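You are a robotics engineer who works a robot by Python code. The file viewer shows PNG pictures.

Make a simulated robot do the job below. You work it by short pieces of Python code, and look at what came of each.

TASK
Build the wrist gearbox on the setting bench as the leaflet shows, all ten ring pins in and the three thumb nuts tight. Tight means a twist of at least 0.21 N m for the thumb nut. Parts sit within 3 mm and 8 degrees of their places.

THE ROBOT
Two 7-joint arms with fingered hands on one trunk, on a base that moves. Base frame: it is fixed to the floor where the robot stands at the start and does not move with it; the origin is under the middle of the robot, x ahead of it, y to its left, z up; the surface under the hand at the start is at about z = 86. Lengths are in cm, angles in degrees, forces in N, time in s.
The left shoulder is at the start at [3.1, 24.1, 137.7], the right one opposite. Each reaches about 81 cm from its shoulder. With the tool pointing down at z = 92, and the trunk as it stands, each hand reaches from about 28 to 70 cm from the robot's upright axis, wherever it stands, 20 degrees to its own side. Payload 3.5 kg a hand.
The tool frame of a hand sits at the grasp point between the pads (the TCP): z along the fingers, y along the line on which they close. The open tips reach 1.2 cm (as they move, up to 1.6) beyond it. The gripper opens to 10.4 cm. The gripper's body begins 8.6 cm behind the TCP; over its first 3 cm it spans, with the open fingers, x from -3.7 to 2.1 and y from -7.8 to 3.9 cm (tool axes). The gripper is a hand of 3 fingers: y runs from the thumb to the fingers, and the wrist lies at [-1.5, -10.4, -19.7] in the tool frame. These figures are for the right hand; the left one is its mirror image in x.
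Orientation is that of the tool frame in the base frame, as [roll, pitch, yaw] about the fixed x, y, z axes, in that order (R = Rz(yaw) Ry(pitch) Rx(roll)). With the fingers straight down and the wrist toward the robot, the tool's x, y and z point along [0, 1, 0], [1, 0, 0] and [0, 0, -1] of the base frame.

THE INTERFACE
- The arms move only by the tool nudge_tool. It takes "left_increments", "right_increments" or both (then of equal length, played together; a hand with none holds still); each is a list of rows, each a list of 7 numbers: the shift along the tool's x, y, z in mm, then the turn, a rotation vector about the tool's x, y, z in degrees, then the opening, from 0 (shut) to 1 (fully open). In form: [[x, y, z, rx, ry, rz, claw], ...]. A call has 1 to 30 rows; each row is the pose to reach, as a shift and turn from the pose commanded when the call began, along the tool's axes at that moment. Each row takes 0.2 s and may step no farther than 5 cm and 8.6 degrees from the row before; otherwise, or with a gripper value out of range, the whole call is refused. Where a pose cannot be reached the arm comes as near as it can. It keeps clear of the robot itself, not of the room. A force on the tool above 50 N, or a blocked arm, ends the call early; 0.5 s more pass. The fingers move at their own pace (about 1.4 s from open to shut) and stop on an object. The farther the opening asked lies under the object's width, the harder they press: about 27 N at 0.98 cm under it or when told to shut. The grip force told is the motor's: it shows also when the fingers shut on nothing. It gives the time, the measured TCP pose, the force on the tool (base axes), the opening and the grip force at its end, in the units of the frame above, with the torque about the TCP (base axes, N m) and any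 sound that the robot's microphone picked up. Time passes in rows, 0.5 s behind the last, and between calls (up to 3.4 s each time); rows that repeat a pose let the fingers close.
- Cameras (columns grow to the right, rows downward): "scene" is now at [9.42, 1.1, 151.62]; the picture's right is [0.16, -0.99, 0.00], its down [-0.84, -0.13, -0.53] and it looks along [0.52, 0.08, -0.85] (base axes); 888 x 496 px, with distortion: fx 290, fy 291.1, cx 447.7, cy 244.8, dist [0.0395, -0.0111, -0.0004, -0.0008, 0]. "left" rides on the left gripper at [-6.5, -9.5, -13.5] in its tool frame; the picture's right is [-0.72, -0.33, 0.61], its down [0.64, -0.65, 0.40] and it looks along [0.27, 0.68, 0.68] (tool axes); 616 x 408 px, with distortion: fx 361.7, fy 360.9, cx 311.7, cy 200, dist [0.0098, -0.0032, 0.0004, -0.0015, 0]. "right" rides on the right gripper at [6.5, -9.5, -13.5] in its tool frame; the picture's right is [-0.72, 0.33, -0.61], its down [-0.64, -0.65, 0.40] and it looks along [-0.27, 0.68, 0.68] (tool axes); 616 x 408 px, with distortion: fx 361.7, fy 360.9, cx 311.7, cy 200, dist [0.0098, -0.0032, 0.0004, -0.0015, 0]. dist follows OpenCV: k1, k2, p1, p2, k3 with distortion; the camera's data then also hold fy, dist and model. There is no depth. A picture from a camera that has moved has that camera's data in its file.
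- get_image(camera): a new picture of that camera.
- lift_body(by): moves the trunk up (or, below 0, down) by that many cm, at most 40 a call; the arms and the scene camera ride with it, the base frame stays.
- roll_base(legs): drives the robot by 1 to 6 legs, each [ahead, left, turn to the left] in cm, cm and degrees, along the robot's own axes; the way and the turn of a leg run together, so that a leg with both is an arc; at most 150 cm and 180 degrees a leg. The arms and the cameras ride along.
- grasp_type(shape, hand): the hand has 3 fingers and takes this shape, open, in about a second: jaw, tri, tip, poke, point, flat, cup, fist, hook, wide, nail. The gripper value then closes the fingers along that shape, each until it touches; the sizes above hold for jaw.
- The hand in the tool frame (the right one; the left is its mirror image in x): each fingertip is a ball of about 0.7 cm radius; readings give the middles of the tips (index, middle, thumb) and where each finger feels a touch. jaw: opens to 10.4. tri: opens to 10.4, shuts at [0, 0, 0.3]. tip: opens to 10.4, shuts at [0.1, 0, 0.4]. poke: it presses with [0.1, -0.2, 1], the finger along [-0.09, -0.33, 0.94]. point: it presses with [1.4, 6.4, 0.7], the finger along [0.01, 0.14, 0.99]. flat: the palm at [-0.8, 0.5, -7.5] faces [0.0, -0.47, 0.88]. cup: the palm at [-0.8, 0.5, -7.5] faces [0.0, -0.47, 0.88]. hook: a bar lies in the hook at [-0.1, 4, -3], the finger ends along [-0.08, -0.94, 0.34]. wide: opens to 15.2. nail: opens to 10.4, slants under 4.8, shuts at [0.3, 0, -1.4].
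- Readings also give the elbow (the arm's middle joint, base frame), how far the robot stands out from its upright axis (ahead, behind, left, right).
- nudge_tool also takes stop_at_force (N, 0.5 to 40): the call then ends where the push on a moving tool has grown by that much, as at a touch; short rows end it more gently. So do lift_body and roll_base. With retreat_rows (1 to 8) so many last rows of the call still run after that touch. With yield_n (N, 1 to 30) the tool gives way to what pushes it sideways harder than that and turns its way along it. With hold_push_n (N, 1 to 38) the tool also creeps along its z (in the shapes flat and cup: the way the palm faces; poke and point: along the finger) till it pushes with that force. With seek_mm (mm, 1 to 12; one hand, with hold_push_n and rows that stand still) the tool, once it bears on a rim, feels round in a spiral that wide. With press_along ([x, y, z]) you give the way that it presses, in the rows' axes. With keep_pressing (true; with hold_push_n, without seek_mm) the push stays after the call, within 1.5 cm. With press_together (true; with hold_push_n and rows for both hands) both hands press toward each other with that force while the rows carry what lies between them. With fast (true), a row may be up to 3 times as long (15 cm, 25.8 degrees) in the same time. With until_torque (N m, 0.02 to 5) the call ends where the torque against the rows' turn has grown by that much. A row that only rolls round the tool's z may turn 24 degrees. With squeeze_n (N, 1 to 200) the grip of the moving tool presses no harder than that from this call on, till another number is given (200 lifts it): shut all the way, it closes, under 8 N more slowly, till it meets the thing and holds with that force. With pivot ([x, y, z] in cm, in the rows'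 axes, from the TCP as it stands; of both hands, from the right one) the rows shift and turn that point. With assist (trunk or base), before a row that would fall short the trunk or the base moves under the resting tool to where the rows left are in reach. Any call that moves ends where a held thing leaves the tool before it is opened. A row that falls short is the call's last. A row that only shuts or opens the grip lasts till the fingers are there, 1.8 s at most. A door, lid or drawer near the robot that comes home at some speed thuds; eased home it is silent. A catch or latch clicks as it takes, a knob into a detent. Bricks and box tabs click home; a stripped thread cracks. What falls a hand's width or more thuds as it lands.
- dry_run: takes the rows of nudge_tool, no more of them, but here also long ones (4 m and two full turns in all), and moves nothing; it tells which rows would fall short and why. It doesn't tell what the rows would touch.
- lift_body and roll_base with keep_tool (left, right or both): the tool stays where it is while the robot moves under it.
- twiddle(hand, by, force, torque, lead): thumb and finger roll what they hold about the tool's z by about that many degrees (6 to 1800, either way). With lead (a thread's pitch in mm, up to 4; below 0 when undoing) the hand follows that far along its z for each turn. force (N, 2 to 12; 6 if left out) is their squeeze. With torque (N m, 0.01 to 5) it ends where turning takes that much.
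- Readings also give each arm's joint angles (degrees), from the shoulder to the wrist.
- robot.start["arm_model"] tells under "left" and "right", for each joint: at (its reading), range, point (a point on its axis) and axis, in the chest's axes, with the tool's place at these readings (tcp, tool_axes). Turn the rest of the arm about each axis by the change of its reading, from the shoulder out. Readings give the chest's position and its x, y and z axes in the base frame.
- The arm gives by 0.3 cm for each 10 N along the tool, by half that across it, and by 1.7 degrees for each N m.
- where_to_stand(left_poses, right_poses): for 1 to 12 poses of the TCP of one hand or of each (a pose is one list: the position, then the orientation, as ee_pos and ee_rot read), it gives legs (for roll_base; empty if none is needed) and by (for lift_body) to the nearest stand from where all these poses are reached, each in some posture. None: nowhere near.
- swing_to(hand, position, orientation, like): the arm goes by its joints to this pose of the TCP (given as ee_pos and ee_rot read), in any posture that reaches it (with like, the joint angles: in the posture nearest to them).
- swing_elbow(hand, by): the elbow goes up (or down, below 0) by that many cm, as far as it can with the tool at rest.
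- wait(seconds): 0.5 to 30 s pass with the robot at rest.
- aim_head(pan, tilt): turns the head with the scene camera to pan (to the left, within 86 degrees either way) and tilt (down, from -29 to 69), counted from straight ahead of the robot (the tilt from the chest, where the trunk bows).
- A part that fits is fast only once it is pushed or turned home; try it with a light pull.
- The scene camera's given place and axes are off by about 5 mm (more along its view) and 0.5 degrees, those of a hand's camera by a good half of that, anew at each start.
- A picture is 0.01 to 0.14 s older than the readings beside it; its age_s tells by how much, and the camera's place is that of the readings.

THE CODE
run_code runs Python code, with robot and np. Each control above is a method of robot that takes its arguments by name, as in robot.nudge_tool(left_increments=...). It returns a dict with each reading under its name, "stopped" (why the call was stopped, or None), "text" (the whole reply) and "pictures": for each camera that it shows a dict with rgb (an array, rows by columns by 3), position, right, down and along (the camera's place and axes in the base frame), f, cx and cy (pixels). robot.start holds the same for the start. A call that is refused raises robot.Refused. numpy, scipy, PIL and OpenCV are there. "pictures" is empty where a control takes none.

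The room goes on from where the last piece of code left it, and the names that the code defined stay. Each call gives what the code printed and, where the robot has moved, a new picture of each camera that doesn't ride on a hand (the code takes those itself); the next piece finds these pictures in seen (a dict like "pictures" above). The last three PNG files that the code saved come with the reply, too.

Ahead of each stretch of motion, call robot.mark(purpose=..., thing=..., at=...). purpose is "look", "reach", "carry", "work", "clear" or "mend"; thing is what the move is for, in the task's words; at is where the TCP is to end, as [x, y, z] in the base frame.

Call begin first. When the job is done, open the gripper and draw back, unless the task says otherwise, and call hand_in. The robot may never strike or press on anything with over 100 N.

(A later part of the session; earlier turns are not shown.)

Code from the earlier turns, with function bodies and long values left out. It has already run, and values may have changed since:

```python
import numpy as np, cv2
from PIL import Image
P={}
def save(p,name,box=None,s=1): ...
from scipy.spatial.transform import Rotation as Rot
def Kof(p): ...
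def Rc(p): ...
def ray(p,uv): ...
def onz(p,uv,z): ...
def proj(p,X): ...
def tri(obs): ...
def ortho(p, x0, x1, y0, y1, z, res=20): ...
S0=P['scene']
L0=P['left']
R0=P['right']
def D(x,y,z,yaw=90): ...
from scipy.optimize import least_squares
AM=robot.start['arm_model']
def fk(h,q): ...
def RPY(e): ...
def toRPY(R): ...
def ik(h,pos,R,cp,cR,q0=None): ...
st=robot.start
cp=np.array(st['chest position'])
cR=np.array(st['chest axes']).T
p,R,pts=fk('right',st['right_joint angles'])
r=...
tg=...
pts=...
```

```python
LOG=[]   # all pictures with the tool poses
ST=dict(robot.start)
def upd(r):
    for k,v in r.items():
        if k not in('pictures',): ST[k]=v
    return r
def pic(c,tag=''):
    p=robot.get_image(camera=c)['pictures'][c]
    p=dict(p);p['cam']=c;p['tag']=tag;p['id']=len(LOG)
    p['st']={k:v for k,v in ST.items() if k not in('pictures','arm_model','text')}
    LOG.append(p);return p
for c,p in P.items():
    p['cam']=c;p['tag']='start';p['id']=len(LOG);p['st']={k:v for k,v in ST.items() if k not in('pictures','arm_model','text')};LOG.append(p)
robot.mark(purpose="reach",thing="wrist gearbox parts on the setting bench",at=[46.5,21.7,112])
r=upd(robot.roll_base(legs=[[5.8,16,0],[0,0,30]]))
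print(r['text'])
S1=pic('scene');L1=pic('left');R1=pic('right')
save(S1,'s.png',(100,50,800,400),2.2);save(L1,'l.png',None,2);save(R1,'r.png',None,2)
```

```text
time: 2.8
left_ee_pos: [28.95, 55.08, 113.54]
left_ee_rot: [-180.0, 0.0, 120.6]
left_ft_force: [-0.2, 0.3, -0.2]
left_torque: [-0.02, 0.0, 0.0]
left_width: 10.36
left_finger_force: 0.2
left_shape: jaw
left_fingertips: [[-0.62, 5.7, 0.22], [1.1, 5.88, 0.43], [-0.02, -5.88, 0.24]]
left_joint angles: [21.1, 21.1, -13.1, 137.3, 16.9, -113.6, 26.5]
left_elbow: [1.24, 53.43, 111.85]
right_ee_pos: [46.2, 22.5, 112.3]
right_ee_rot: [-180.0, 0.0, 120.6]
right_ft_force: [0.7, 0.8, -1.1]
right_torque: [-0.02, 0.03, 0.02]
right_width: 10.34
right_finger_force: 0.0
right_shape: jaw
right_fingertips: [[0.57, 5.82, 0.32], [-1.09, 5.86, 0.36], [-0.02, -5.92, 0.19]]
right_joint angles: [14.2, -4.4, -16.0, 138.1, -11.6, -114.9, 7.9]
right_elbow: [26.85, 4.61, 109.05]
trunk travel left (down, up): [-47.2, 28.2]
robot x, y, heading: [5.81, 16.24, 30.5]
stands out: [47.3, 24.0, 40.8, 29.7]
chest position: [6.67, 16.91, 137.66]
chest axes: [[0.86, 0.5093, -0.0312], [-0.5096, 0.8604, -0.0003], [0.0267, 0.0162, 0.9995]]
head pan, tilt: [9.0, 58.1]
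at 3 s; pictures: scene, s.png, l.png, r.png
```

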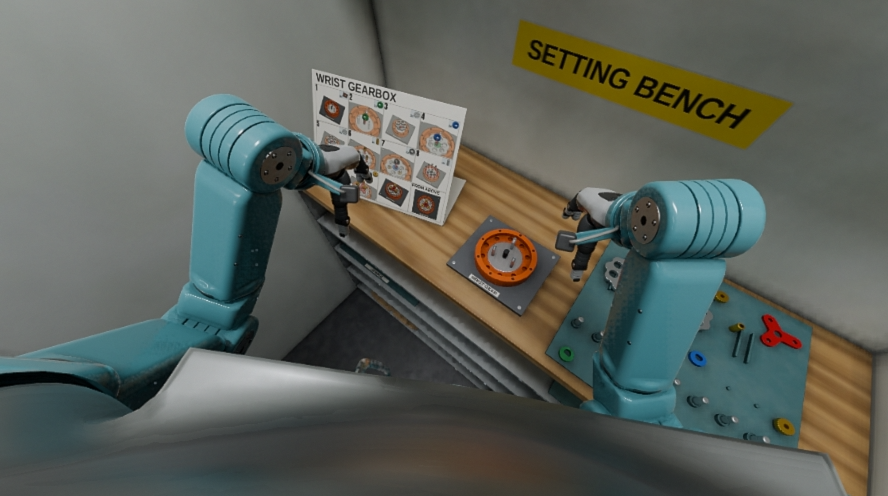

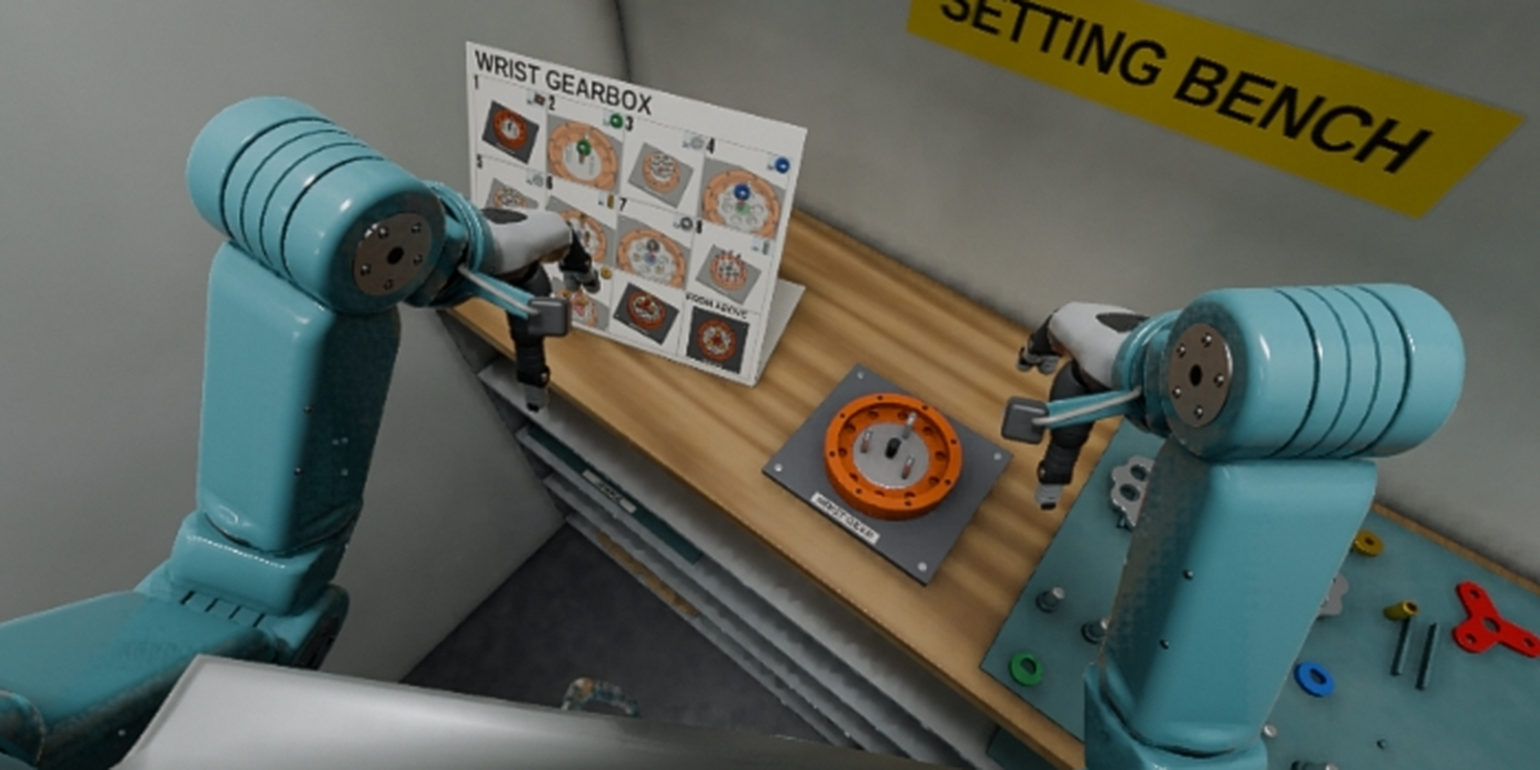

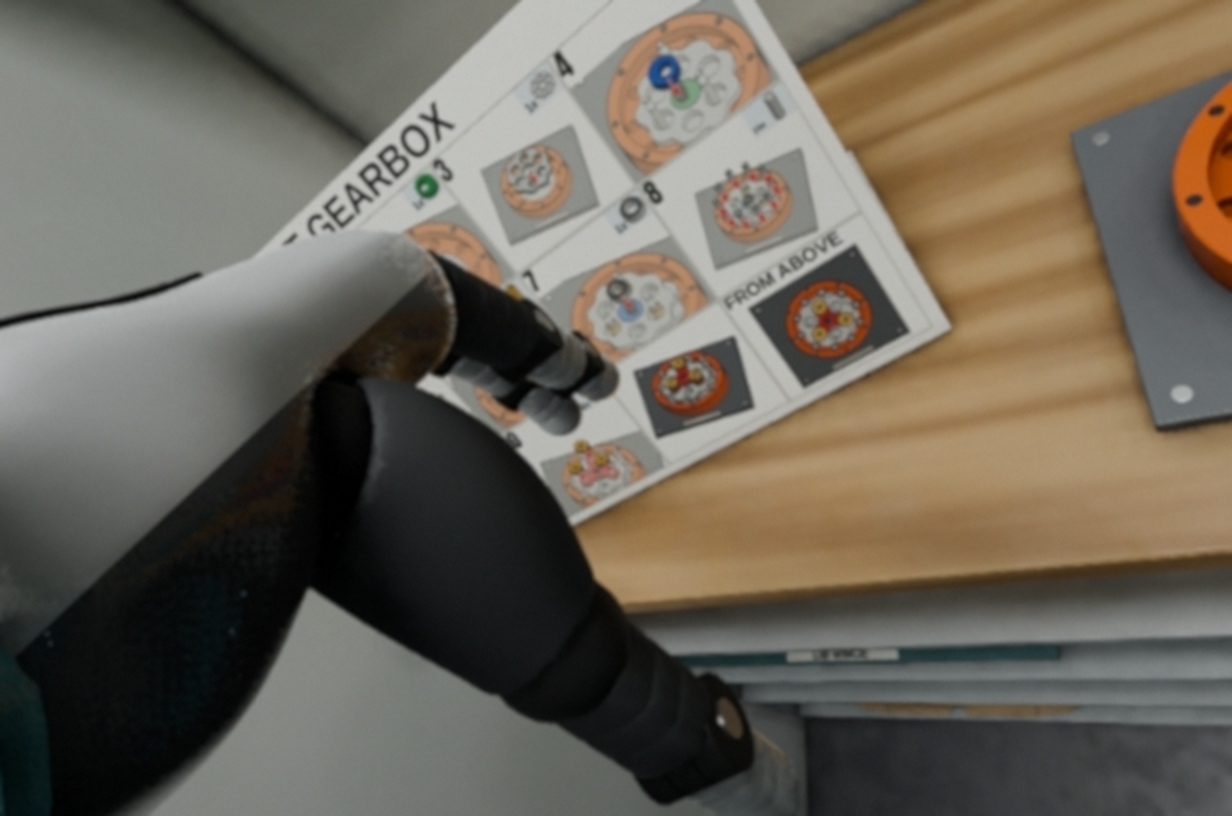

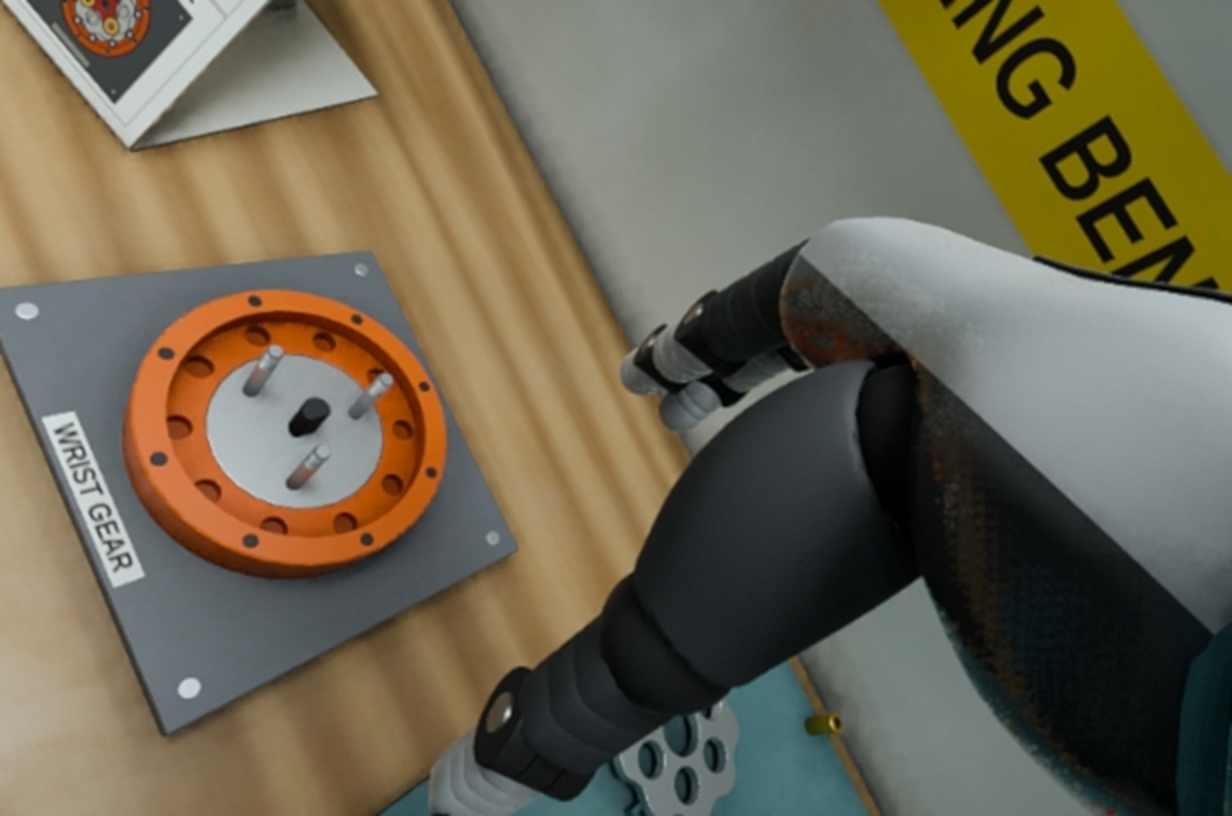

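```python
def s1(u,v): return (100+u/2.2,50+v/2.2)
BR,e=tri([(S1,s1(753,386)),(L1,(475.5,163.5)),(R1,(66,75))]);print(BR,e)
TL,e=tri([(S1,s1(466,41)),(S0,(22,117.5))]);print(TL,e)
BL=onz(S0,(107,244),86.2);print(BL)
def planeview(p,O,ex,ey,w,h,res):
    a=np.arange(0,w,1/res);b=np.arange(h,0,-1/res);A,B=np.meshgrid(a,b)
    pts=O+A.reshape(-1,1)*ex+B.reshape(-1,1)*ey
    Xc=(pts-np.array(p['position']))@Rc(p)
    x=Xc[:,0]/Xc[:,2];y=Xc[:,1]/Xc[:,2];k1,k2,p1,p2,k3=p['dist'];r2=x*x+y*y
    g=1+k1*r2+k2*r2*r2
    xd=x*g+2*p1*x*y+p2*(r2+2*x*x);yd=y*g+p1*(r2+2*y*y)+2*p2*x*y
    u=(p['f']*xd+p['cx']).reshape(A.shape).astype(np.float32);v=(p['fy']*yd+p['cy']).reshape(A.shape).astype(np.float32)
    return cv2.remap(p['rgb'],u,v,cv2.INTER_CUBIC)
ex=BR-BL;W=np.linalg.norm(ex);ex/=W;ey=TL-BL;ey-=ex*(ey@ex);H=np.linalg.norm(ey);ey/=H;print(W,H,ex,ey)
def avgpic(c,n=6):
    ps=[robot.get_image(camera=c)['pictures'][c] for i in range(n-1)]
    p=pic(c);p['rgb']=np.clip(np.mean([q['rgb'].astype(float) for q in ps]+[p['rgb'].astype(float)],0)+.5,0,255).astype(np.uint8);return p
L1=avgpic('left');R1=avgpic('right');S1=avgpic('scene')
save(planeview(L1,BL+ex*10,ex,ey,W-9,H,35),'l.png')
save(R1,'r.png',(50,130,240,300),6)
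```

```text
[49.89 53.85 85.46] [array([ 1.3, -2.9]), array([1. , 2.9]), array([-4.1,  2.3])]
[ 48.24  92.36 114.38] [array([ 0.2, -0.2]), array([-0.1,  0.3])]
[36.18 93.98 86.2 ]
42.41166150985011 30.300207557310994 [ 0.32 -0.95 -0.02] [0.35 0.1  0.93]
at 3 s; pictures: l.png, r.png
```

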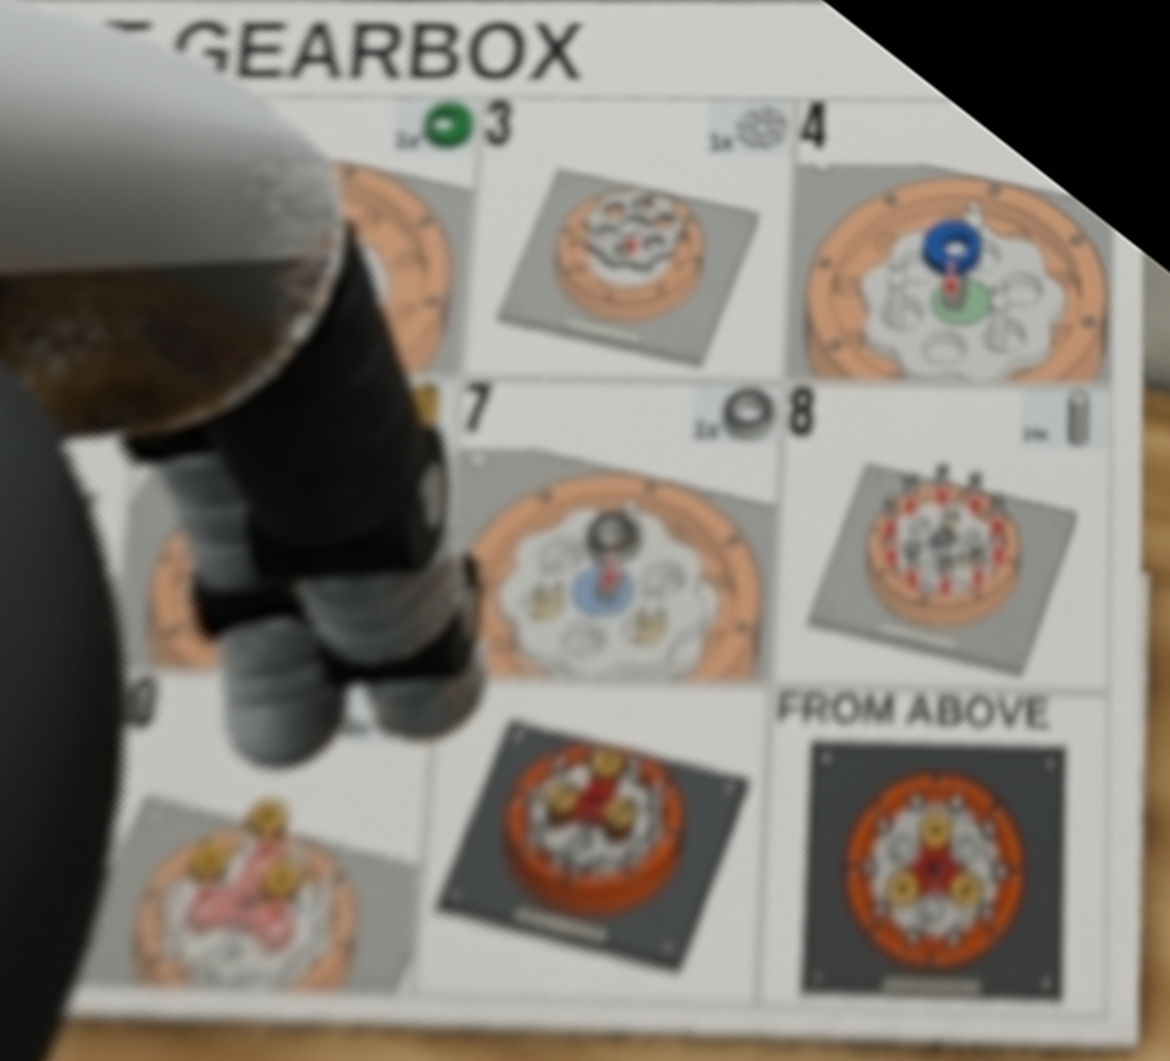

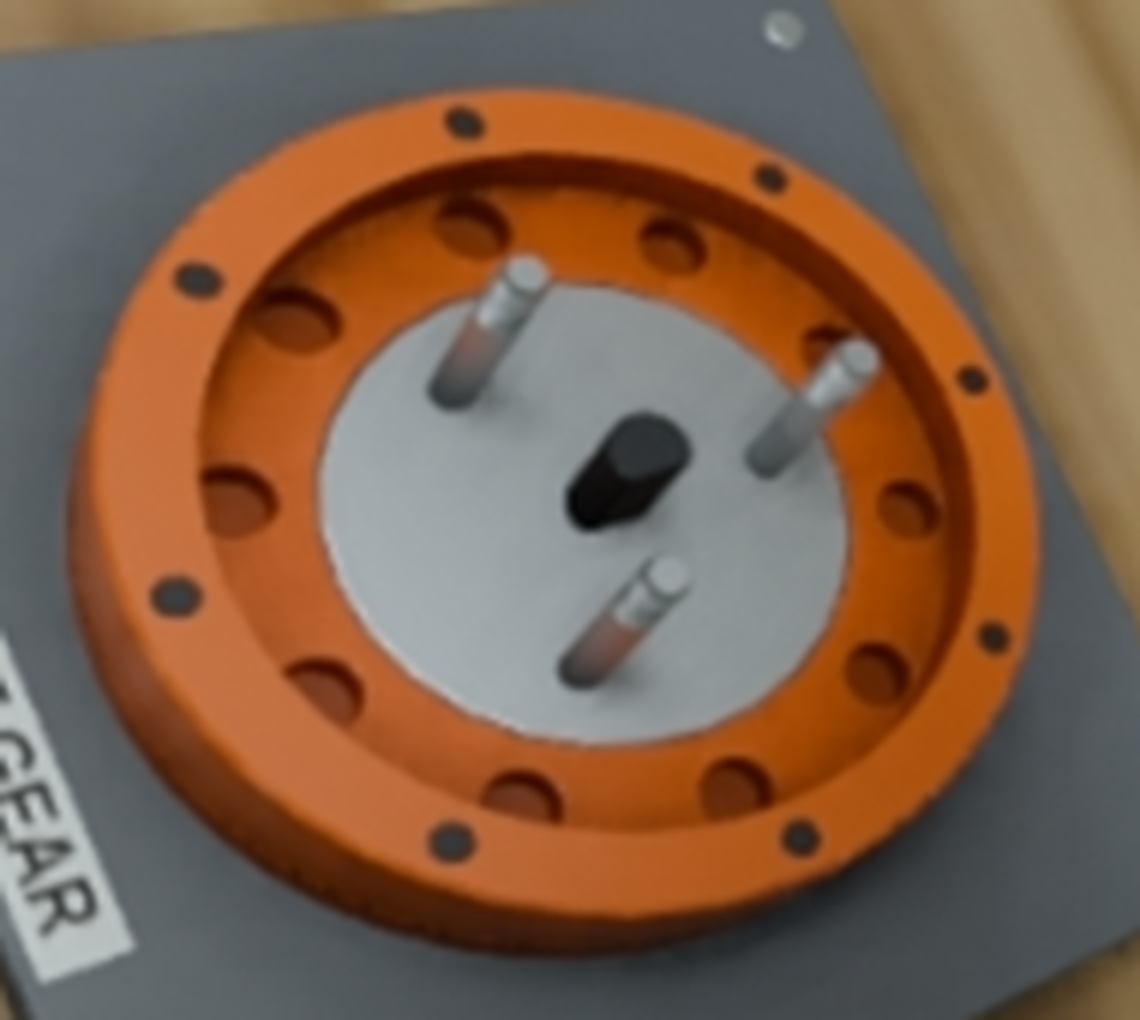

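```python
from PIL import ImageDraw
def crop(p,c,h,s,marks=None,grid=True,gamma=1.0):
    x0,y0=int(round(c[0]-h)),int(round(c[1]-h))
    a=p['rgb'] if isinstance(p,dict) else p
    if gamma!=1: a=(255*(a/255.)**gamma).astype(np.uint8)
    im=Image.fromarray(a).crop((x0,y0,x0+2*h,y0+2*h)).resize((2*h*s,2*h*s),Image.BICUBIC)
    d=ImageDraw.Draw(im)
    if grid:
        stp=10 if h<=60 else 20
        for u in range((x0//stp+1)*stp,x0+2*h,stp): d.line([((u-x0+.5)*s,0),((u-x0+.5)*s,6)],fill=(255,255,0));d.text(((u-x0+.5)*s+2,6),str(u),fill=(255,255,0))
        for v in range((y0//stp+1)*stp,y0+2*h,stp): d.line([(0,(v-y0+.5)*s),(6,(v-y0+.5)*s)],fill=(255,255,0));d.text((8,(v-y0+.5)*s-5),str(v),fill=(255,255,0))
    if marks is not None:
        for m in np.array(marks).reshape(-1,2):
            x,y=(m[0]-x0+.5)*s,(m[1]-y0+.5)*s;d.ellipse([x-1.2,y-1.2,x+1.2,y+1.2],fill=(255,0,255))
    return im
def sheet(ims,name,cols=None):
    cols=cols or len(ims);w=max(i.width for i in ims);h=max(i.height for i in ims);rows=-(-len(ims)//cols)
    S=Image.new('RGB',(w*cols,h*rows))
    for k,i in enumerate(ims): S.paste(i if isinstance(i,Image.Image) else Image.fromarray(i),((k%cols)*w,(k//cols)*h))
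    S.save(name)
def blob(p,uv,r,sign,ch=None):
    a=p['rgb'].astype(float);g=a.mean(2) if ch is None else a@np.array(ch,float)
    u,v=uv
    for it in range(5):
        x0,x1,y0,y1=int(u-r-2),int(u+r+3),int(v-r-2),int(v+r+3)
        if x0<0 or y0<0 or x1>g.shape[1] or y1>g.shape[0]: return None
        Y,X=np.mgrid[y0:y1,x0:x1];dd=np.hypot(X-u,Y-v);w=sign*g[y0:y1,x0:x1]
        bg=np.median(w[(dd>r-.7)&(dd<r+1)]);pk=w[dd<r*.7].max()
        w=np.clip((w-bg)/(pk-bg+1e-6)-.3,0,.4)*(dd<r)
        if w.sum()<=0: return None
        u,v=(w*X).sum()/w.sum(),(w*Y).sum()/w.sum()
    return np.array([u,v])
OBS={}  # name -> {pic id: uv}
def add(n,p,uv):
    if uv is not None: OBS.setdefault(n,{})[p['id']]=np.array(uv,float)
# plate screws: FL,FR,BR,BL ; rim dots
for n,uv in dict(sFL=(13,155),sFR=(94,344),sBR=(246,269),sBL=(180,134.5)).items(): add(n,R1,blob(R1,uv,8 if n[1]=='F' else 5,1))
for n,uv in dict(sFL=s1(779,468),sFR=s1(922,567),sBR=s1(997,456),sBL=s1(861,375)).items(): add(n,S1,blob(S1,(uv[0]-.5,uv[1]-.5),3.5,1))
for n,uv in dict(sFL=(757/2.5,80+431/2.5),sFR=(940/2.5,80+453/2.5),sBR=(980/2.5,80+324/2.5)).items(): add(n,S0,blob(S0,(uv[0]-.5,uv[1]-.5),3.2,1))
for n,uv in dict(sFR=(441,331),sBR=(368.5,220)).items(): add(n,L0,blob(L0,uv,6,1))
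for n,uv in dict(sFL=(590.5,196.5),sBL=(550,69)).items(): add(n,L1,blob(L1,uv,7,1))
rim=[(463,123),(770,178),(972,380),(993,637),(800,838),(451,843),(176,596),(198,280)]
for k,(u,v) in enumerate(rim): add(f'r{k}',R1,blob(R1,(50+u/6-.5,130+v/6-.5),5.5 if k in(0,4,5,6,7) else 4,-1,(1,0,0)))
for n in OBS: print(n,OBS[n])
for k in range(8): print(k,onz(R1,OBS[f'r{k}'][R1['id']],90))
print([onz(R1,OBS[n][R1['id']],87) for n in('sFL','sFR','sBR','sBL')])
sheet([crop(S1,(505,258),45,8),crop(S0,(347,228),45,8),crop(L0,(345,300),60,6),crop(L1,(560,90),60,6)],'a.png',2)
sheet([crop(L0,(575,278),30,10),crop(R0,(205,184),30,10),crop(R1,(154,208),20,15,gamma=.5),crop(L0,(329,308),20,15,gamma=.5)],'b.png',2)
```

```text
sFL {7: array([ 12.94, 155.11]), 8: array([453.31, 262.22]), 0: array([302.21, 252.18]), 6: array([590.55, 196.59])}
sFR {7: array([ 94.16, 343.61]), 8: array([518.83, 307.11]), 0: array([375.84, 260.94]), 1: array([441.18, 330.87])}
sBR {7: array([245.84, 268.65]), 8: array([552.97, 256.99]), 0: array([391.47, 209.02]), 1: array([368.71, 220.03])}
sBL {7: array([179.44, 134.91]), 8: array([490.5 , 220.23]), 6: array([550.16,  69.02])}
r0 {7: array([126.89, 150.03])}
r1 {7: array([178.01, 159.27])}
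r2 {7: array([211.7 , 192.88])}
r3 {7: array([215.15, 235.89])}
r4 {7: array([182.99, 269.31])}
r5 {7: array([124.86, 270.02])}
r6 {7: array([ 78.86, 229.09])}
r7 {7: array([ 82.59, 176.33])}
0 [51.16 41.39 90.  ]
1 [56.14 39.4  90.  ]
2 [58.26 34.48 90.  ]
3 [56.25 29.5  90.  ]
4 [51.33 27.4  90.  ]
5 [46.35 29.39 90.  ]
6 [44.24 34.31 90.  ]
7 [46.23 39.26 90.  ]
[array([42.44, 43.88, 87.  ]), array([42.68, 24.62, 87.  ]), array([59.98, 24.82, 87.  ]), array([59.63, 44.07, 87.  ])]
at 3 s; pictures: a.png, b.png
```

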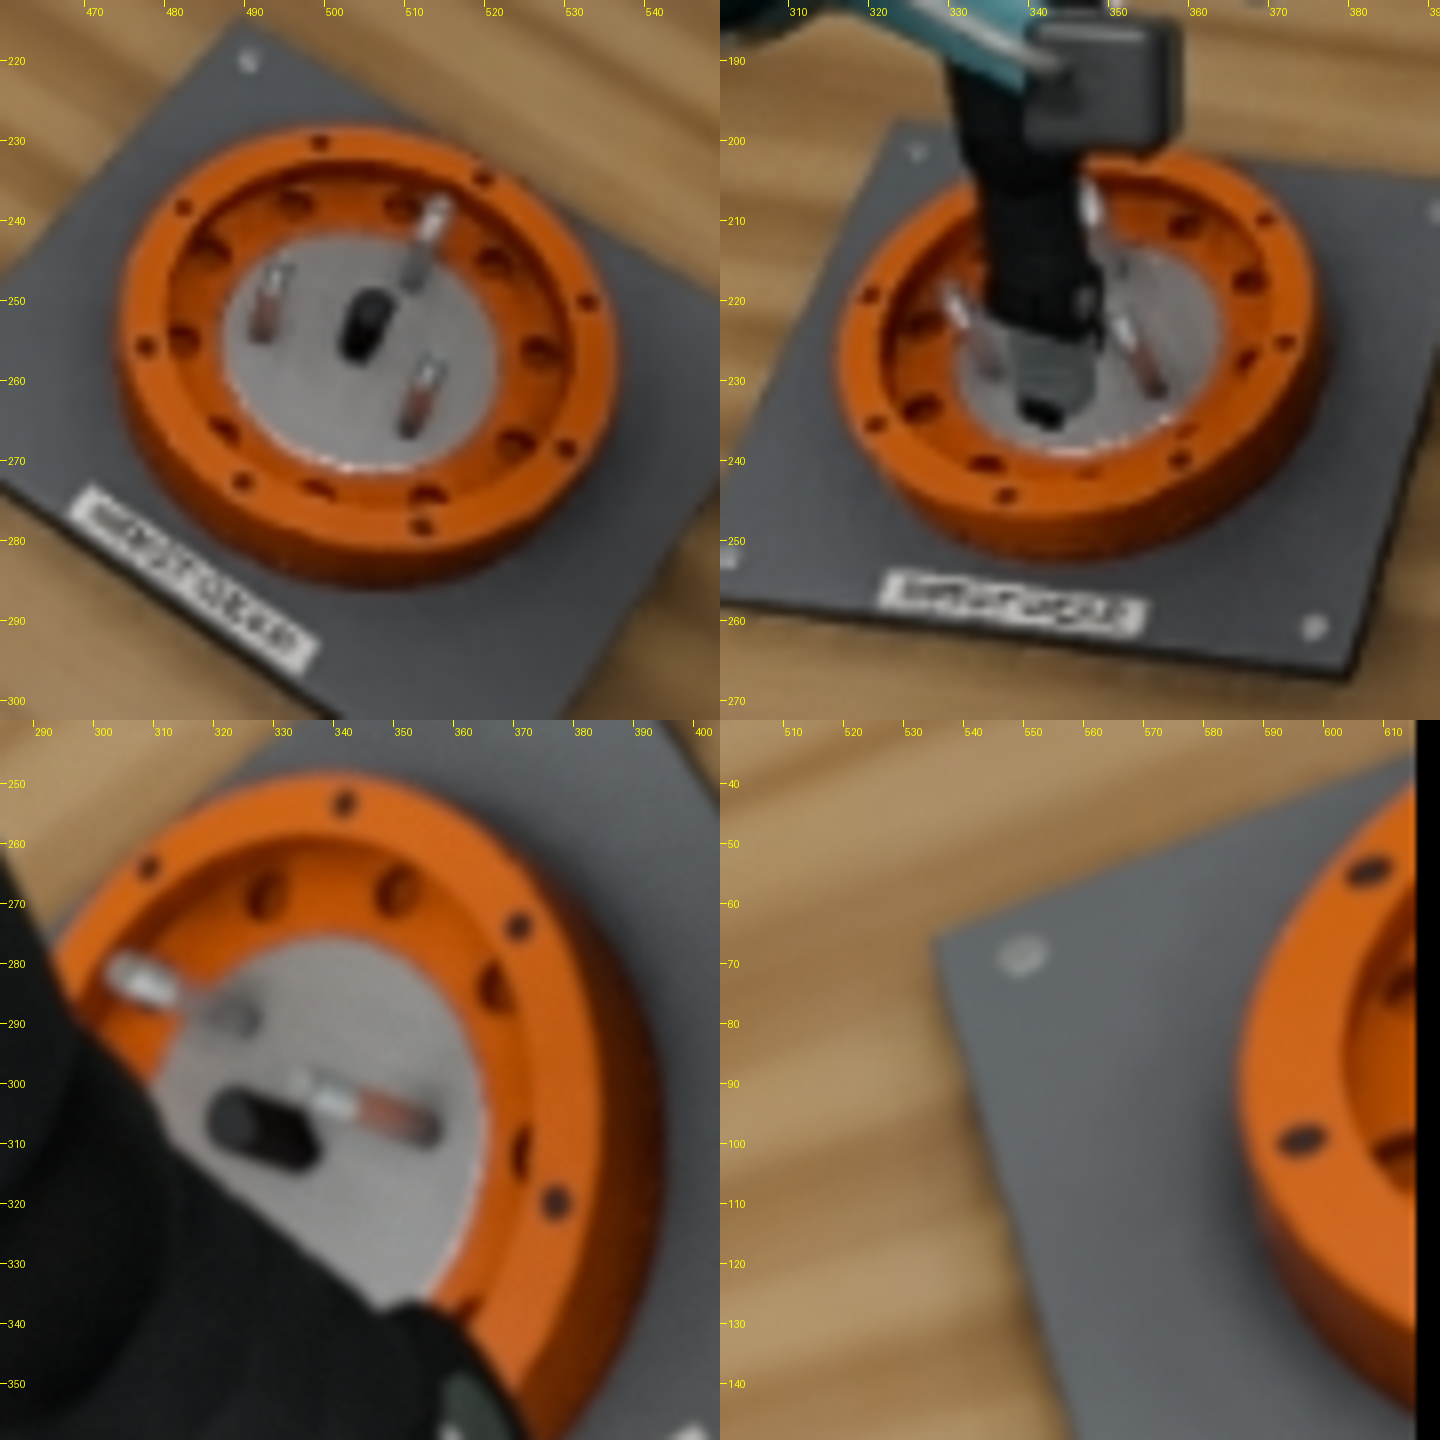

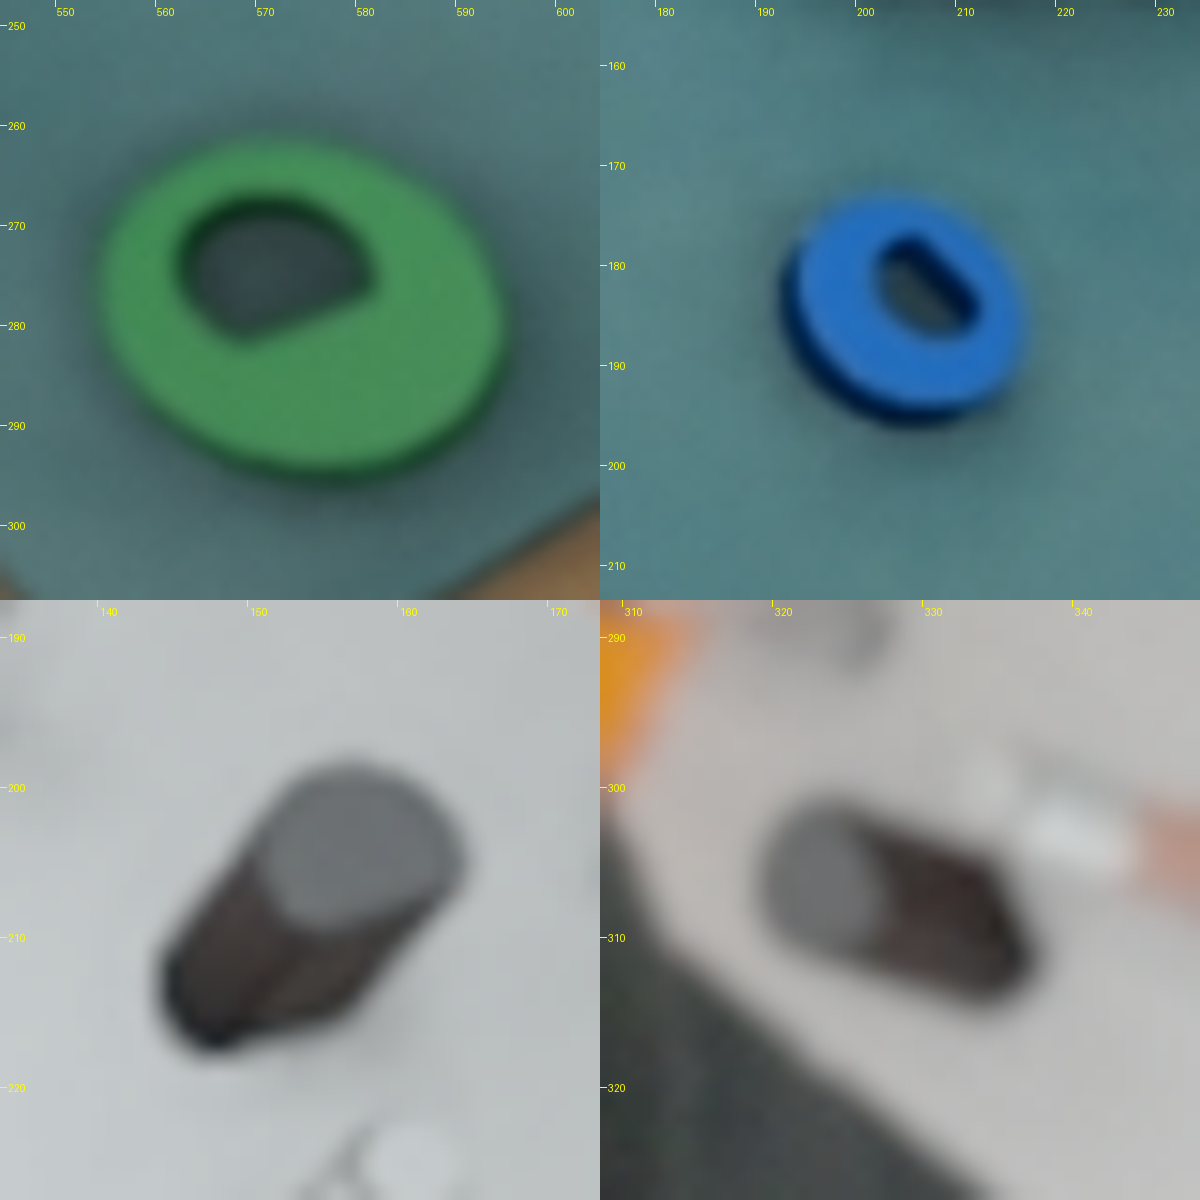

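```python
for k,uv in {0:(481.5,238.5),1:(499.5,230.3),2:(520,234.8),3:(533,250.2),4:(530.2,268.6),5:(512,278.2),6:(489.8,272.8),7:(477.7,255.8)}.items(): add(f'r{k}',S1,blob(S1,uv,2.5,-1,(1,0,0)))
for k,uv in {0:(320.2,219.3),3:(369.7,210),4:(372.2,225.3),5:(359,239.8),6:(337.2,244.3),7:(321,235.4)}.items(): add(f'r{k}',S0,blob(S0,uv,2.3,-1,(1,0,0)))
for k,uv in {2:(309.3,264),3:(341.8,253.5),4:(371,274),5:(377,320)}.items(): add(f'r{k}',L0,blob(L0,uv,4,-1,(1,0,0)))
for k,uv in {1:(607.5,54.5),0:(596.5,99.5)}.items(): add(f'r{k}',L1,blob(L1,uv,5.5,-1,(1,0,0)))
add('sBL',S0,blob(S0,(326.2,201.4),2.5,1))
# pin tops
for k,(u,v) in {1:(15,211),2:(114,284),3:(206,350),4:(290,412),5:(368,470),6:(441,524),7:(508,574),8:(573,621),9:(202,505)}.items():
    b=blob(R0,(u/2-.5,v/2-.5),7.5,1,(1,0,0)); add(f'p{k}',R0,b)
for k,(u,v) in {0:(999,441),1:(1083,377),2:(1174,309)}.items(): add(f'p{k}',L0,blob(L0,(u/2-.5,v/2-.5),8,1,(1,0,0)))
for k,(u,v) in {0:(1062,413),1:(1109,419),2:(1157,424),3:(1205,430),4:(1253,436),5:(1303,442),6:(1353,447),7:(1404,453),9:(1251,491)}.items(): add(f'p{k}',S0,blob(S0,(u/2.5-.5,80+v/2.5-.5),3,1,(1,0,0)))
for n in OBS:
    print(n,{i:onz(LOG[i],uv,{'s':87,'r':90,'p':90}[n[0]])[:2] for i,uv in OBS[n].items()})
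sheet([crop(R0,(60,150),60,6,[OBS[f'p{k}'][2] for k in range(1,10) if 2 in OBS[f'p{k}']]),crop(R0,(230,270),60,6,[OBS[f'p{k}'][2] for k in range(1,10) if 2 in OBS[f'p{k}']]),crop(L0,(545,195),60,6,[OBS[f'p{k}'][1] for k in range(3)]),crop(S0,(475,255),60,6,[OBS[f'p{k}'][0] for k in range(10) if 0 in OBS[f'p{k}']])],'a.png',2)
```

```text
sFL {7: array([42.44, 43.88]), 8: array([41.15, 43.25]), 0: array([41.15, 43.79]), 6: array([42.33, 43.81])}
sFR {7: array([42.68, 24.62]), 8: array([41.7 , 24.22]), 0: array([41.58, 24.58]), 1: array([42.95, 24.47])}
sBR {7: array([59.98, 24.82]), 8: array([58.52, 24.66]), 0: array([58.42, 24.97]), 1: array([60.17, 24.69])}
sBL {7: array([59.63, 44.07]), 8: array([57.93, 43.6 ]), 6: array([59.48, 44.02]), 0: array([58.12, 44.01])}
r0 {7: array([51.16, 41.39]), 8: array([49.94, 41.77]), 0: array([49.78, 41.41]), 6: array([51.  , 41.26])}
r1 {7: array([56.14, 39.4 ]), 8: array([56.06, 39.88]), 6: array([55.94, 39.29])}
r2 {7: array([58.26, 34.48]), 8: array([57.12, 34.25]), 1: array([58.56, 34.32])}
r3 {7: array([56.25, 29.5 ]), 8: array([55.1 , 29.16]), 0: array([55.71, 29.07]), 1: array([56.51, 29.34])}
r4 {7: array([51.33, 27.4 ]), 8: array([50.2 , 27.07]), 0: array([50.09, 27.39]), 1: array([51.59, 27.24])}
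r5 {7: array([46.35, 29.39]), 8: array([45.31, 29.  ]), 0: array([45.13, 29.28]), 1: array([46.62, 29.21])}
r6 {7: array([44.24, 34.31]), 8: array([43.18, 33.86]), 0: array([43.09, 34.21])}
r7 {7: array([46.23, 39.26]), 8: array([45.04, 38.78]), 0: array([45.01, 39.21])}
p2 {2: array([47.83,  2.95]), 1: array([47.78,  2.98]), 0: array([46.6 ,  3.29])}
p3 {2: array([47.89, -1.89]), 0: array([46.71, -1.53])}
p4 {2: array([47.95, -6.74]), 0: array([46.77, -6.28])}
p5 {2: array([ 47.99, -11.57]), 0: array([ 46.87, -11.04])}
p6 {2: array([ 48.05, -16.43]), 0: array([ 47.01, -15.89])}
p7 {2: array([ 48.1 , -21.24]), 0: array([ 47.14, -20.67])}
p8 {2: array([ 48.28, -26.36])}
p9 {2: array([41.68, -6.81]), 0: array([40.66, -6.45])}
p0 {1: array([47.67, 12.64]), 0: array([46.41, 12.89])}
p1 {1: array([47.73,  7.82]), 0: array([46.43,  8.1 ])}
at 3 s; pictures: a.png
```

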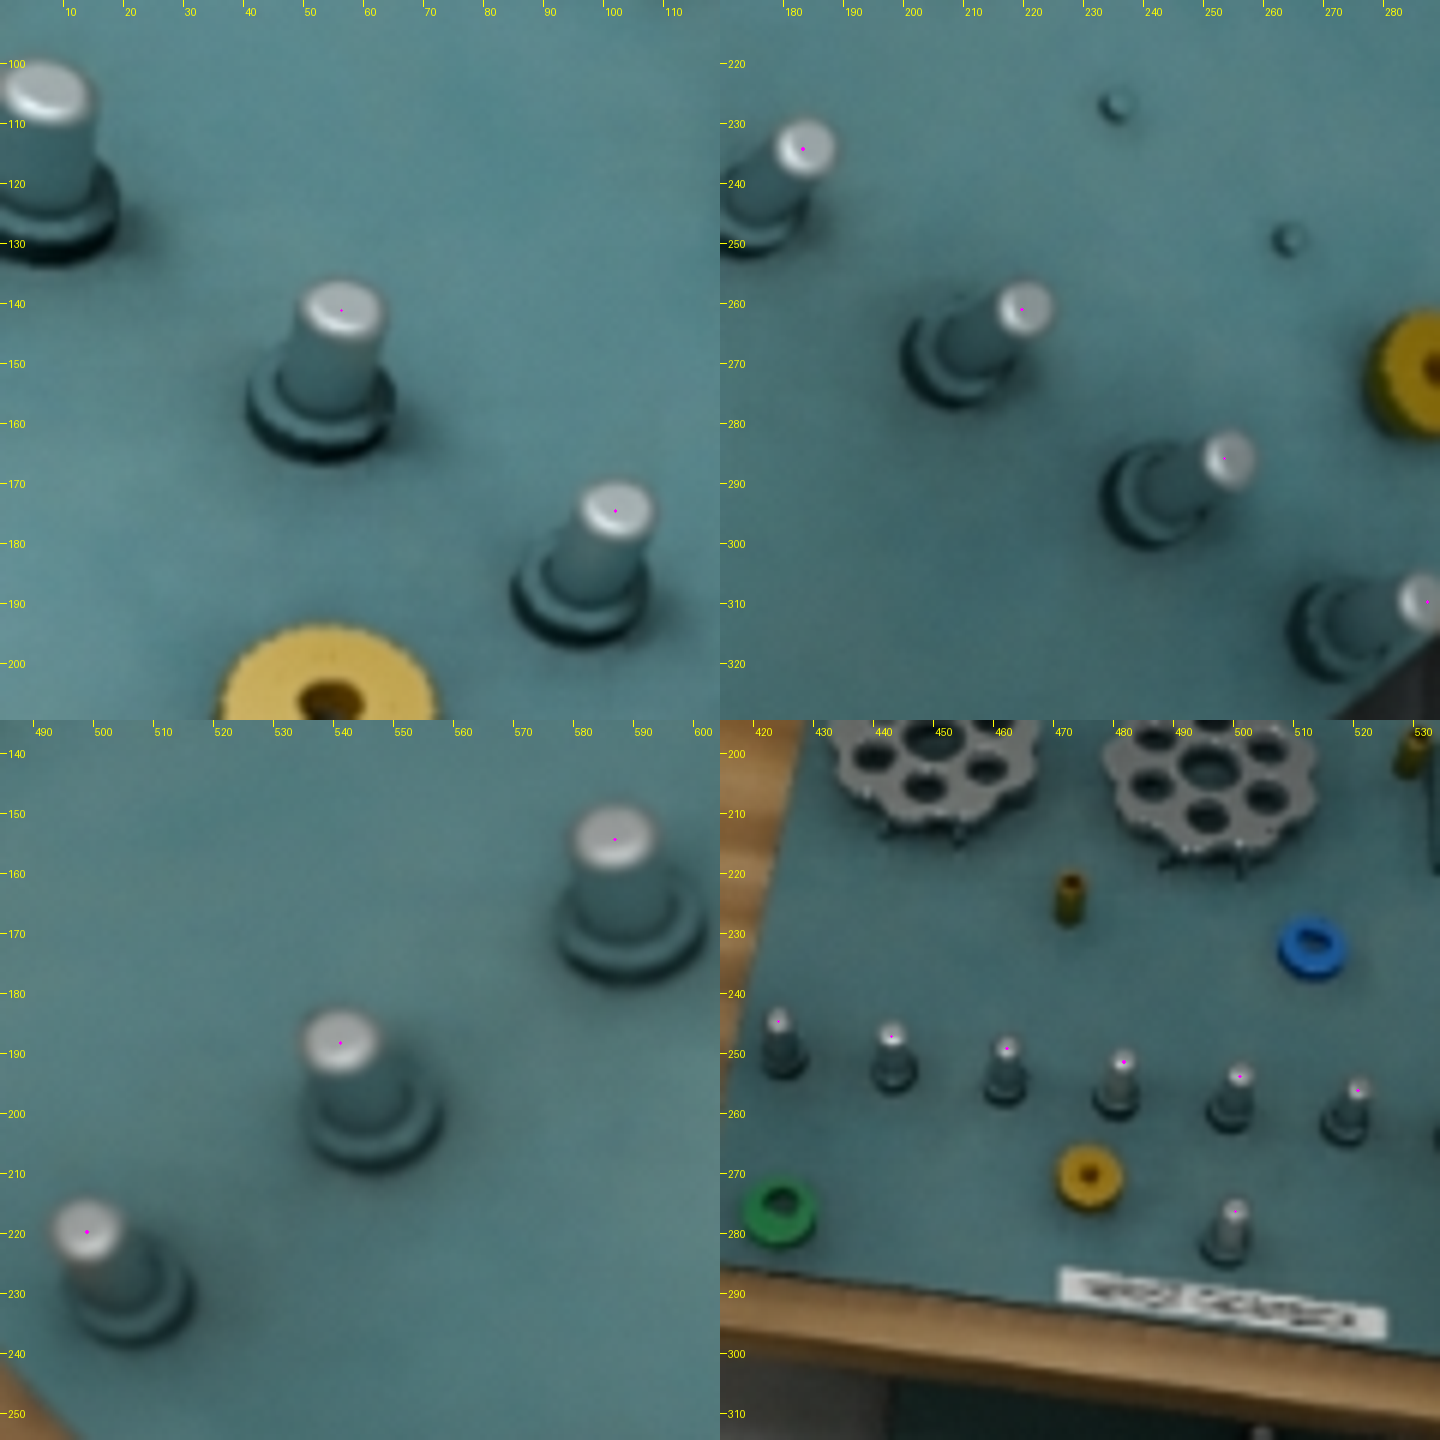

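```python
for n,i in [('r0',8),('r1',8),('r3',0),('p8',2)]: OBS[n].pop(i,None)
OBS={n:o for n,o in OBS.items() if o}
CAL={c:np.zeros(6) for c in('scene','left','right')}; ODO=np.zeros(3); PERT={}
def cor(p,cal=None,odo=None,pert=None):
    cal=CAL[p['cam']] if cal is None else cal; odo=ODO if odo is None else odo
    R=Rc(p);t=np.array(p['position'],float)
    t=t+R@cal[3:];R=R@Rot.from_rotvec(np.radians(cal[:3])).as_matrix()
    if pert is not None:
        t=t+pert[3:];R=Rot.from_rotvec(np.radians(pert[:3])).as_matrix()@R
    if p.get('tag')=='start':
        Z=RPY([0,0,odo[2]]);t=Z@t+np.array([odo[0],odo[1],0]);R=Z@R
    q=dict(p);q['position']=t;q['right'],q['down'],q['along']=R.T;return q
def fproj(R,t,p,X):
    Xc=(X-t)@R;x=Xc[:,0]/Xc[:,2];y=Xc[:,1]/Xc[:,2];k1,k2,p1,p2,k3=p['dist'];r2=x*x+y*y;g=1+k1*r2+k2*r2*r2
    return np.c_[p['f']*(x*g+2*p1*x*y+p2*(r2+2*x*x))+p['cx'],p['fy']*(y*g+p1*(r2+2*y*y)+2*p2*x*y)+p['cy']]
PTS={}
def BA(verbose=True,sp=0.03,sr=0.06):
    global ODO
    names=[n for n in OBS if (n[0] in 'sp' and len(OBS[n])>=1) or (n[0] not in 'rsp' and len(OBS[n])>=2)]
    ids=sorted({i for n in OBS for i in OBS[n]})
    X0=[PTS[n] if n in PTS else onz(cor(LOG[list(OBS[n])[0]]),list(OBS[n].values())[0],{'s':87,'p':90}.get(n[0],87)) for n in names]
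    x0=np.r_[CAL['scene'],CAL['left'],CAL['right'],ODO,[51.3,34.4,90,7,90.7],[87,90],np.zeros(6*len(ids)),np.ravel(X0)]
    byid={i:[n for n in OBS if i in OBS[n] and (n in names or n[0]=='r')] for i in ids}
    def un(x):
        pts={n:x[28+6*len(ids)+3*k:31+6*len(ids)+3*k] for k,n in enumerate(names)}
        cx,cy,cz,rr,a=x[21:26]
        for k in range(8): pts[f'r{k}']=np.array([cx+rr*np.cos(np.radians(a-45*k)),cy+rr*np.sin(np.radians(a-45*k)),cz])
        return pts
    def f(x,det=False):
        pts=un(x);res=[];dd={}
        for j,i in enumerate(ids):
            p=LOG[i];c=['scene','left','right'].index(p['cam'])
            q=cor(p,x[6*c:6*c+6],x[18:21],x[28+6*j:34+6*j])
            if not byid[i]: continue
            e=fproj(np.array([q['right'],q['down'],q['along']]).T,q['position'],p,np.array([pts[n] for n in byid[i]]))-np.array([OBS[n][i] for n in byid[i]])
            dd[i]=e;res.append((e/np.array([0.25 if n[0] in'rs' else 0.45 for n in byid[i]])[:,None]).ravel())
        res+=[x[0:3]/.5,x[3:6]/np.array([.5,.5,.8]),x[6:9]/.3,x[9:12]/np.array([.3,.3,.45]),x[12:15]/.3,x[15:18]/np.array([.3,.3,.45]),x[18:21]/.3]
        res.append((x[28:28+6*len(ids)].reshape(-1,6)/np.array([sr]*3+[sp]*3)).ravel())
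        res.append(np.array([(pts[n][2]-x[26 if n[0]=='s' else 27])/.02 for n in names if n[0] in 'sp']))
        return dd if det else np.concatenate(res)
    s=least_squares(f,x0,loss='soft_l1',f_scale=2,max_nfev=25)
    x=s.x
    for c,k in zip(('scene','left','right'),range(3)): CAL[c]=x[6*k:6*k+6].copy()
    ODO=x[18:21].copy();PTS.update(un(x))
    for j,i in enumerate(ids): PERT[i]=x[28+6*j:34+6*j].copy()
    sd=np.sqrt(np.diag(np.linalg.pinv(s.jac.T@s.jac)))
    if verbose:
        print('CAL',CAL,'ODO',ODO,'\nsd right',sd[12:18],'\nring',x[21:26],sd[21:26],'z',x[26:28])
        for i,e in f(x,True).items(): print(i,LOG[i]['cam'],len(e),'rms %.2f max %.2f'%(np.sqrt((e**2).mean()),np.abs(e).max()),PERT[i])
    return x[21:26]
RING=BA()
for n in sorted(PTS): print(n,PTS[n])
```

```text
CAL {'scene': array([ 0.71,  0.57,  0.31, -0.27, -0.04,  0.09]), 'left': array([-0.14,  0.21, -0.17, -0.06, -0.02, -0.04]), 'right': array([ 0.14, -0.22, -0.03,  0.06,  0.19,  0.07])} ODO [-0.12  0.07  0.12] 
sd right [0.19 0.19 0.17 0.23 0.22 0.32] 
ring [51.04 34.23 90.15  6.95 90.88] [0.42 0.25 0.5  0.07 0.21] z [87.08 90.07]
0 scene 18 rms 0.14 max 0.42 [-0.03  0.01 -0.02 -0.   -0.01  0.  ]
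1 left 9 rms 0.06 max 0.13 [-0.    0.02 -0.   -0.   -0.   -0.  ]
2 right 7 rms 0.04 max 0.07 [ 0.02 -0.02  0.01  0.01  0.01  0.  ]
6 left 4 rms 0.10 max 0.16 [-0.   -0.01  0.01  0.    0.    0.  ]
7 right 12 rms 0.08 max 0.29 [-0.02  0.01 -0.   -0.   -0.01 -0.  ]
8 scene 10 rms 0.26 max 0.86 [ 0.04 -0.    0.01 -0.    0.01 -0.  ]
p0 [47.38 12.74 90.07]
p1 [47.46  7.93 90.07]
p2 [47.54  3.09 90.07]
p3 [47.6  -1.74 90.07]
p4 [47.69 -6.56 90.07]
p5 [ 47.74 -11.37  90.07]
p6 [ 47.82 -16.21  90.07]
p7 [ 47.9  -21.    90.07]
p9 [41.45 -6.67 90.07]
r0 [50.94 41.18 90.15]
r1 [55.88 39.22 90.15]
r2 [57.99 34.33 90.15]
r3 [56.03 29.39 90.15]
r4 [51.15 27.28 90.15]
r5 [46.2  29.24 90.15]
r6 [44.09 34.12 90.15]
r7 [46.05 39.07 90.15]
sBL [59.4  43.92 87.08]
sBR [59.73 24.78 87.08]
sFL [42.29 43.69 87.09]
sFR [42.59 24.51 87.08]
at 3 s; pictures: none, as the robot has not moved
```

```python
def C(p): return cor(p,pert=PERT.get(p['id']))
def r1(u,v): return (50+u/6-.5,130+v/6-.5)
print('shaft top',tri([(C(R1),(157.6,204.3)),(C(L0),(323.2,306.3)),(C(S1),(506,250.7))]))
print('stud FR top',tri([(C(R1),(160.9,225)),(C(L0),(334.3,299.7))]))
print('stud B top',tri([(C(R1),r1(857,357)),(C(L0),(305.5,281.3))]))
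hol=[(472,226),(673,244),(832,350),(909,508),(878,672),(735,790),(520,803),(322,692),(235,502),(297,318)]
print('hole',tri([(C(R1),r1(909,508)),(C(L0),(328.8,268.5)),(C(S1),(521.5,245))]))
print('hole',tri([(C(R1),r1(878,672)),(C(L0),(350.5,268)),(C(S1),(526.7,256.5))]))
def oview(p,c,h,z,res,circ=(),marks=(),gamma=1,tick=1.0,segs=()):
    a=ortho(C(p),c[0]-h,c[0]+h,c[1]-h,c[1]+h,z,res)
    if gamma!=1: a=(255*(a/255.)**gamma).astype(np.uint8)
    im=Image.fromarray(a);d=ImageDraw.Draw(im)
    px=lambda x,y:((c[1]+h-y)*res,(c[0]+h-x)*res)
    for x in np.arange(np.ceil((c[0]-h)/tick)*tick,c[0]+h,tick):
        v=px(x,0)[1];d.line([(0,v),(6,v)],fill=(255,255,0));d.text((8,v-5),'%g'%round(x,2),fill=(255,255,0))
    for y in np.arange(np.ceil((c[1]-h)/tick)*tick,c[1]+h,tick):
        u=px(0,y)[0];d.line([(u,0),(u,6)],fill=(255,255,0));d.text((u+2,6),'%g'%round(y,2),fill=(255,255,0))
    for x,y,r in circ:
        for t in np.arange(0,2*np.pi,min(.3,6/(r*res))):
            u,v=px(x+r*np.cos(t),y+r*np.sin(t));d.ellipse([u-.6,v-.6,u+.6,v+.6],fill=(255,0,255))
    for m in marks:
        u,v=px(m[0],m[1]);d.ellipse([u-1.2,v-1.2,u+1.2,v+1.2],fill=(255,0,255))
    return im
for z in (88.6,88.9,89.2):
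    Hh=np.array([onz(C(R1),r1(*h),z) for h in hol]);print(z,Hh.mean(0),np.hypot(*(Hh[:,:2]-RING[:2]).T),np.degrees(np.arctan2(*(Hh[:,:2]-RING[:2]).T[::-1])))
sheet([oview(R1,RING,8,88.9,45,[(RING[0],RING[1],3.9)]),oview(L0,(40.3,11.6),2.4,87.1,150),oview(R0,(57.5,-9.5),2.4,87.1,150),oview(R0,(65.5,8.3),6,87.8,60)],'a.png',2)
```

```text
shaft top (array([51.1 , 34.32, 91.04]), [array([-0.1, -0.2]), array([-0.1, -0.2]), array([0. , 0.1])])
stud FR top (array([49.54, 31.53, 93.31]), [array([0.4, 0. ]), array([0. , 0.3])])
stud B top (array([54.54, 34.55, 92.49]), [array([0.1, 0. ]), array([0., 0.])])
hole (array([56.49, 32.63, 88.7 ]), [array([ 0.4, -0.2]), array([-0.1,  0. ]), array([-0.1,  0.3])])
hole (array([54.53, 29.85, 88.55]), [array([ 0. , -0.4]), array([0.1, 0.1]), array([0.1, 0.1])])
88.6 [51.1 34.3 88.6] [5.71 5.73 5.71 5.67 5.6  5.54 5.49 5.49 5.54 5.66] [  90.41   54.86   19.5   -16.3   -52.19  -88.82 -125.35 -161.56  162.52  126.17]
88.9 [50.97 34.21 88.9 ] [5.58 5.53 5.51 5.52 5.55 5.59 5.6  5.59 5.59 5.62] [  91.77   55.44   19.09  -17.57  -53.83  -90.2  -125.92 -161.12  163.8   127.8 ]
89.2 [50.84 34.12 89.2 ] [5.45 5.34 5.31 5.38 5.5  5.63 5.7  5.7  5.65 5.59] [  93.2    56.07   18.64  -18.91  -55.5   -91.55 -126.48 -160.7   165.05  129.44]
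at 3 s; pictures: a.png
```

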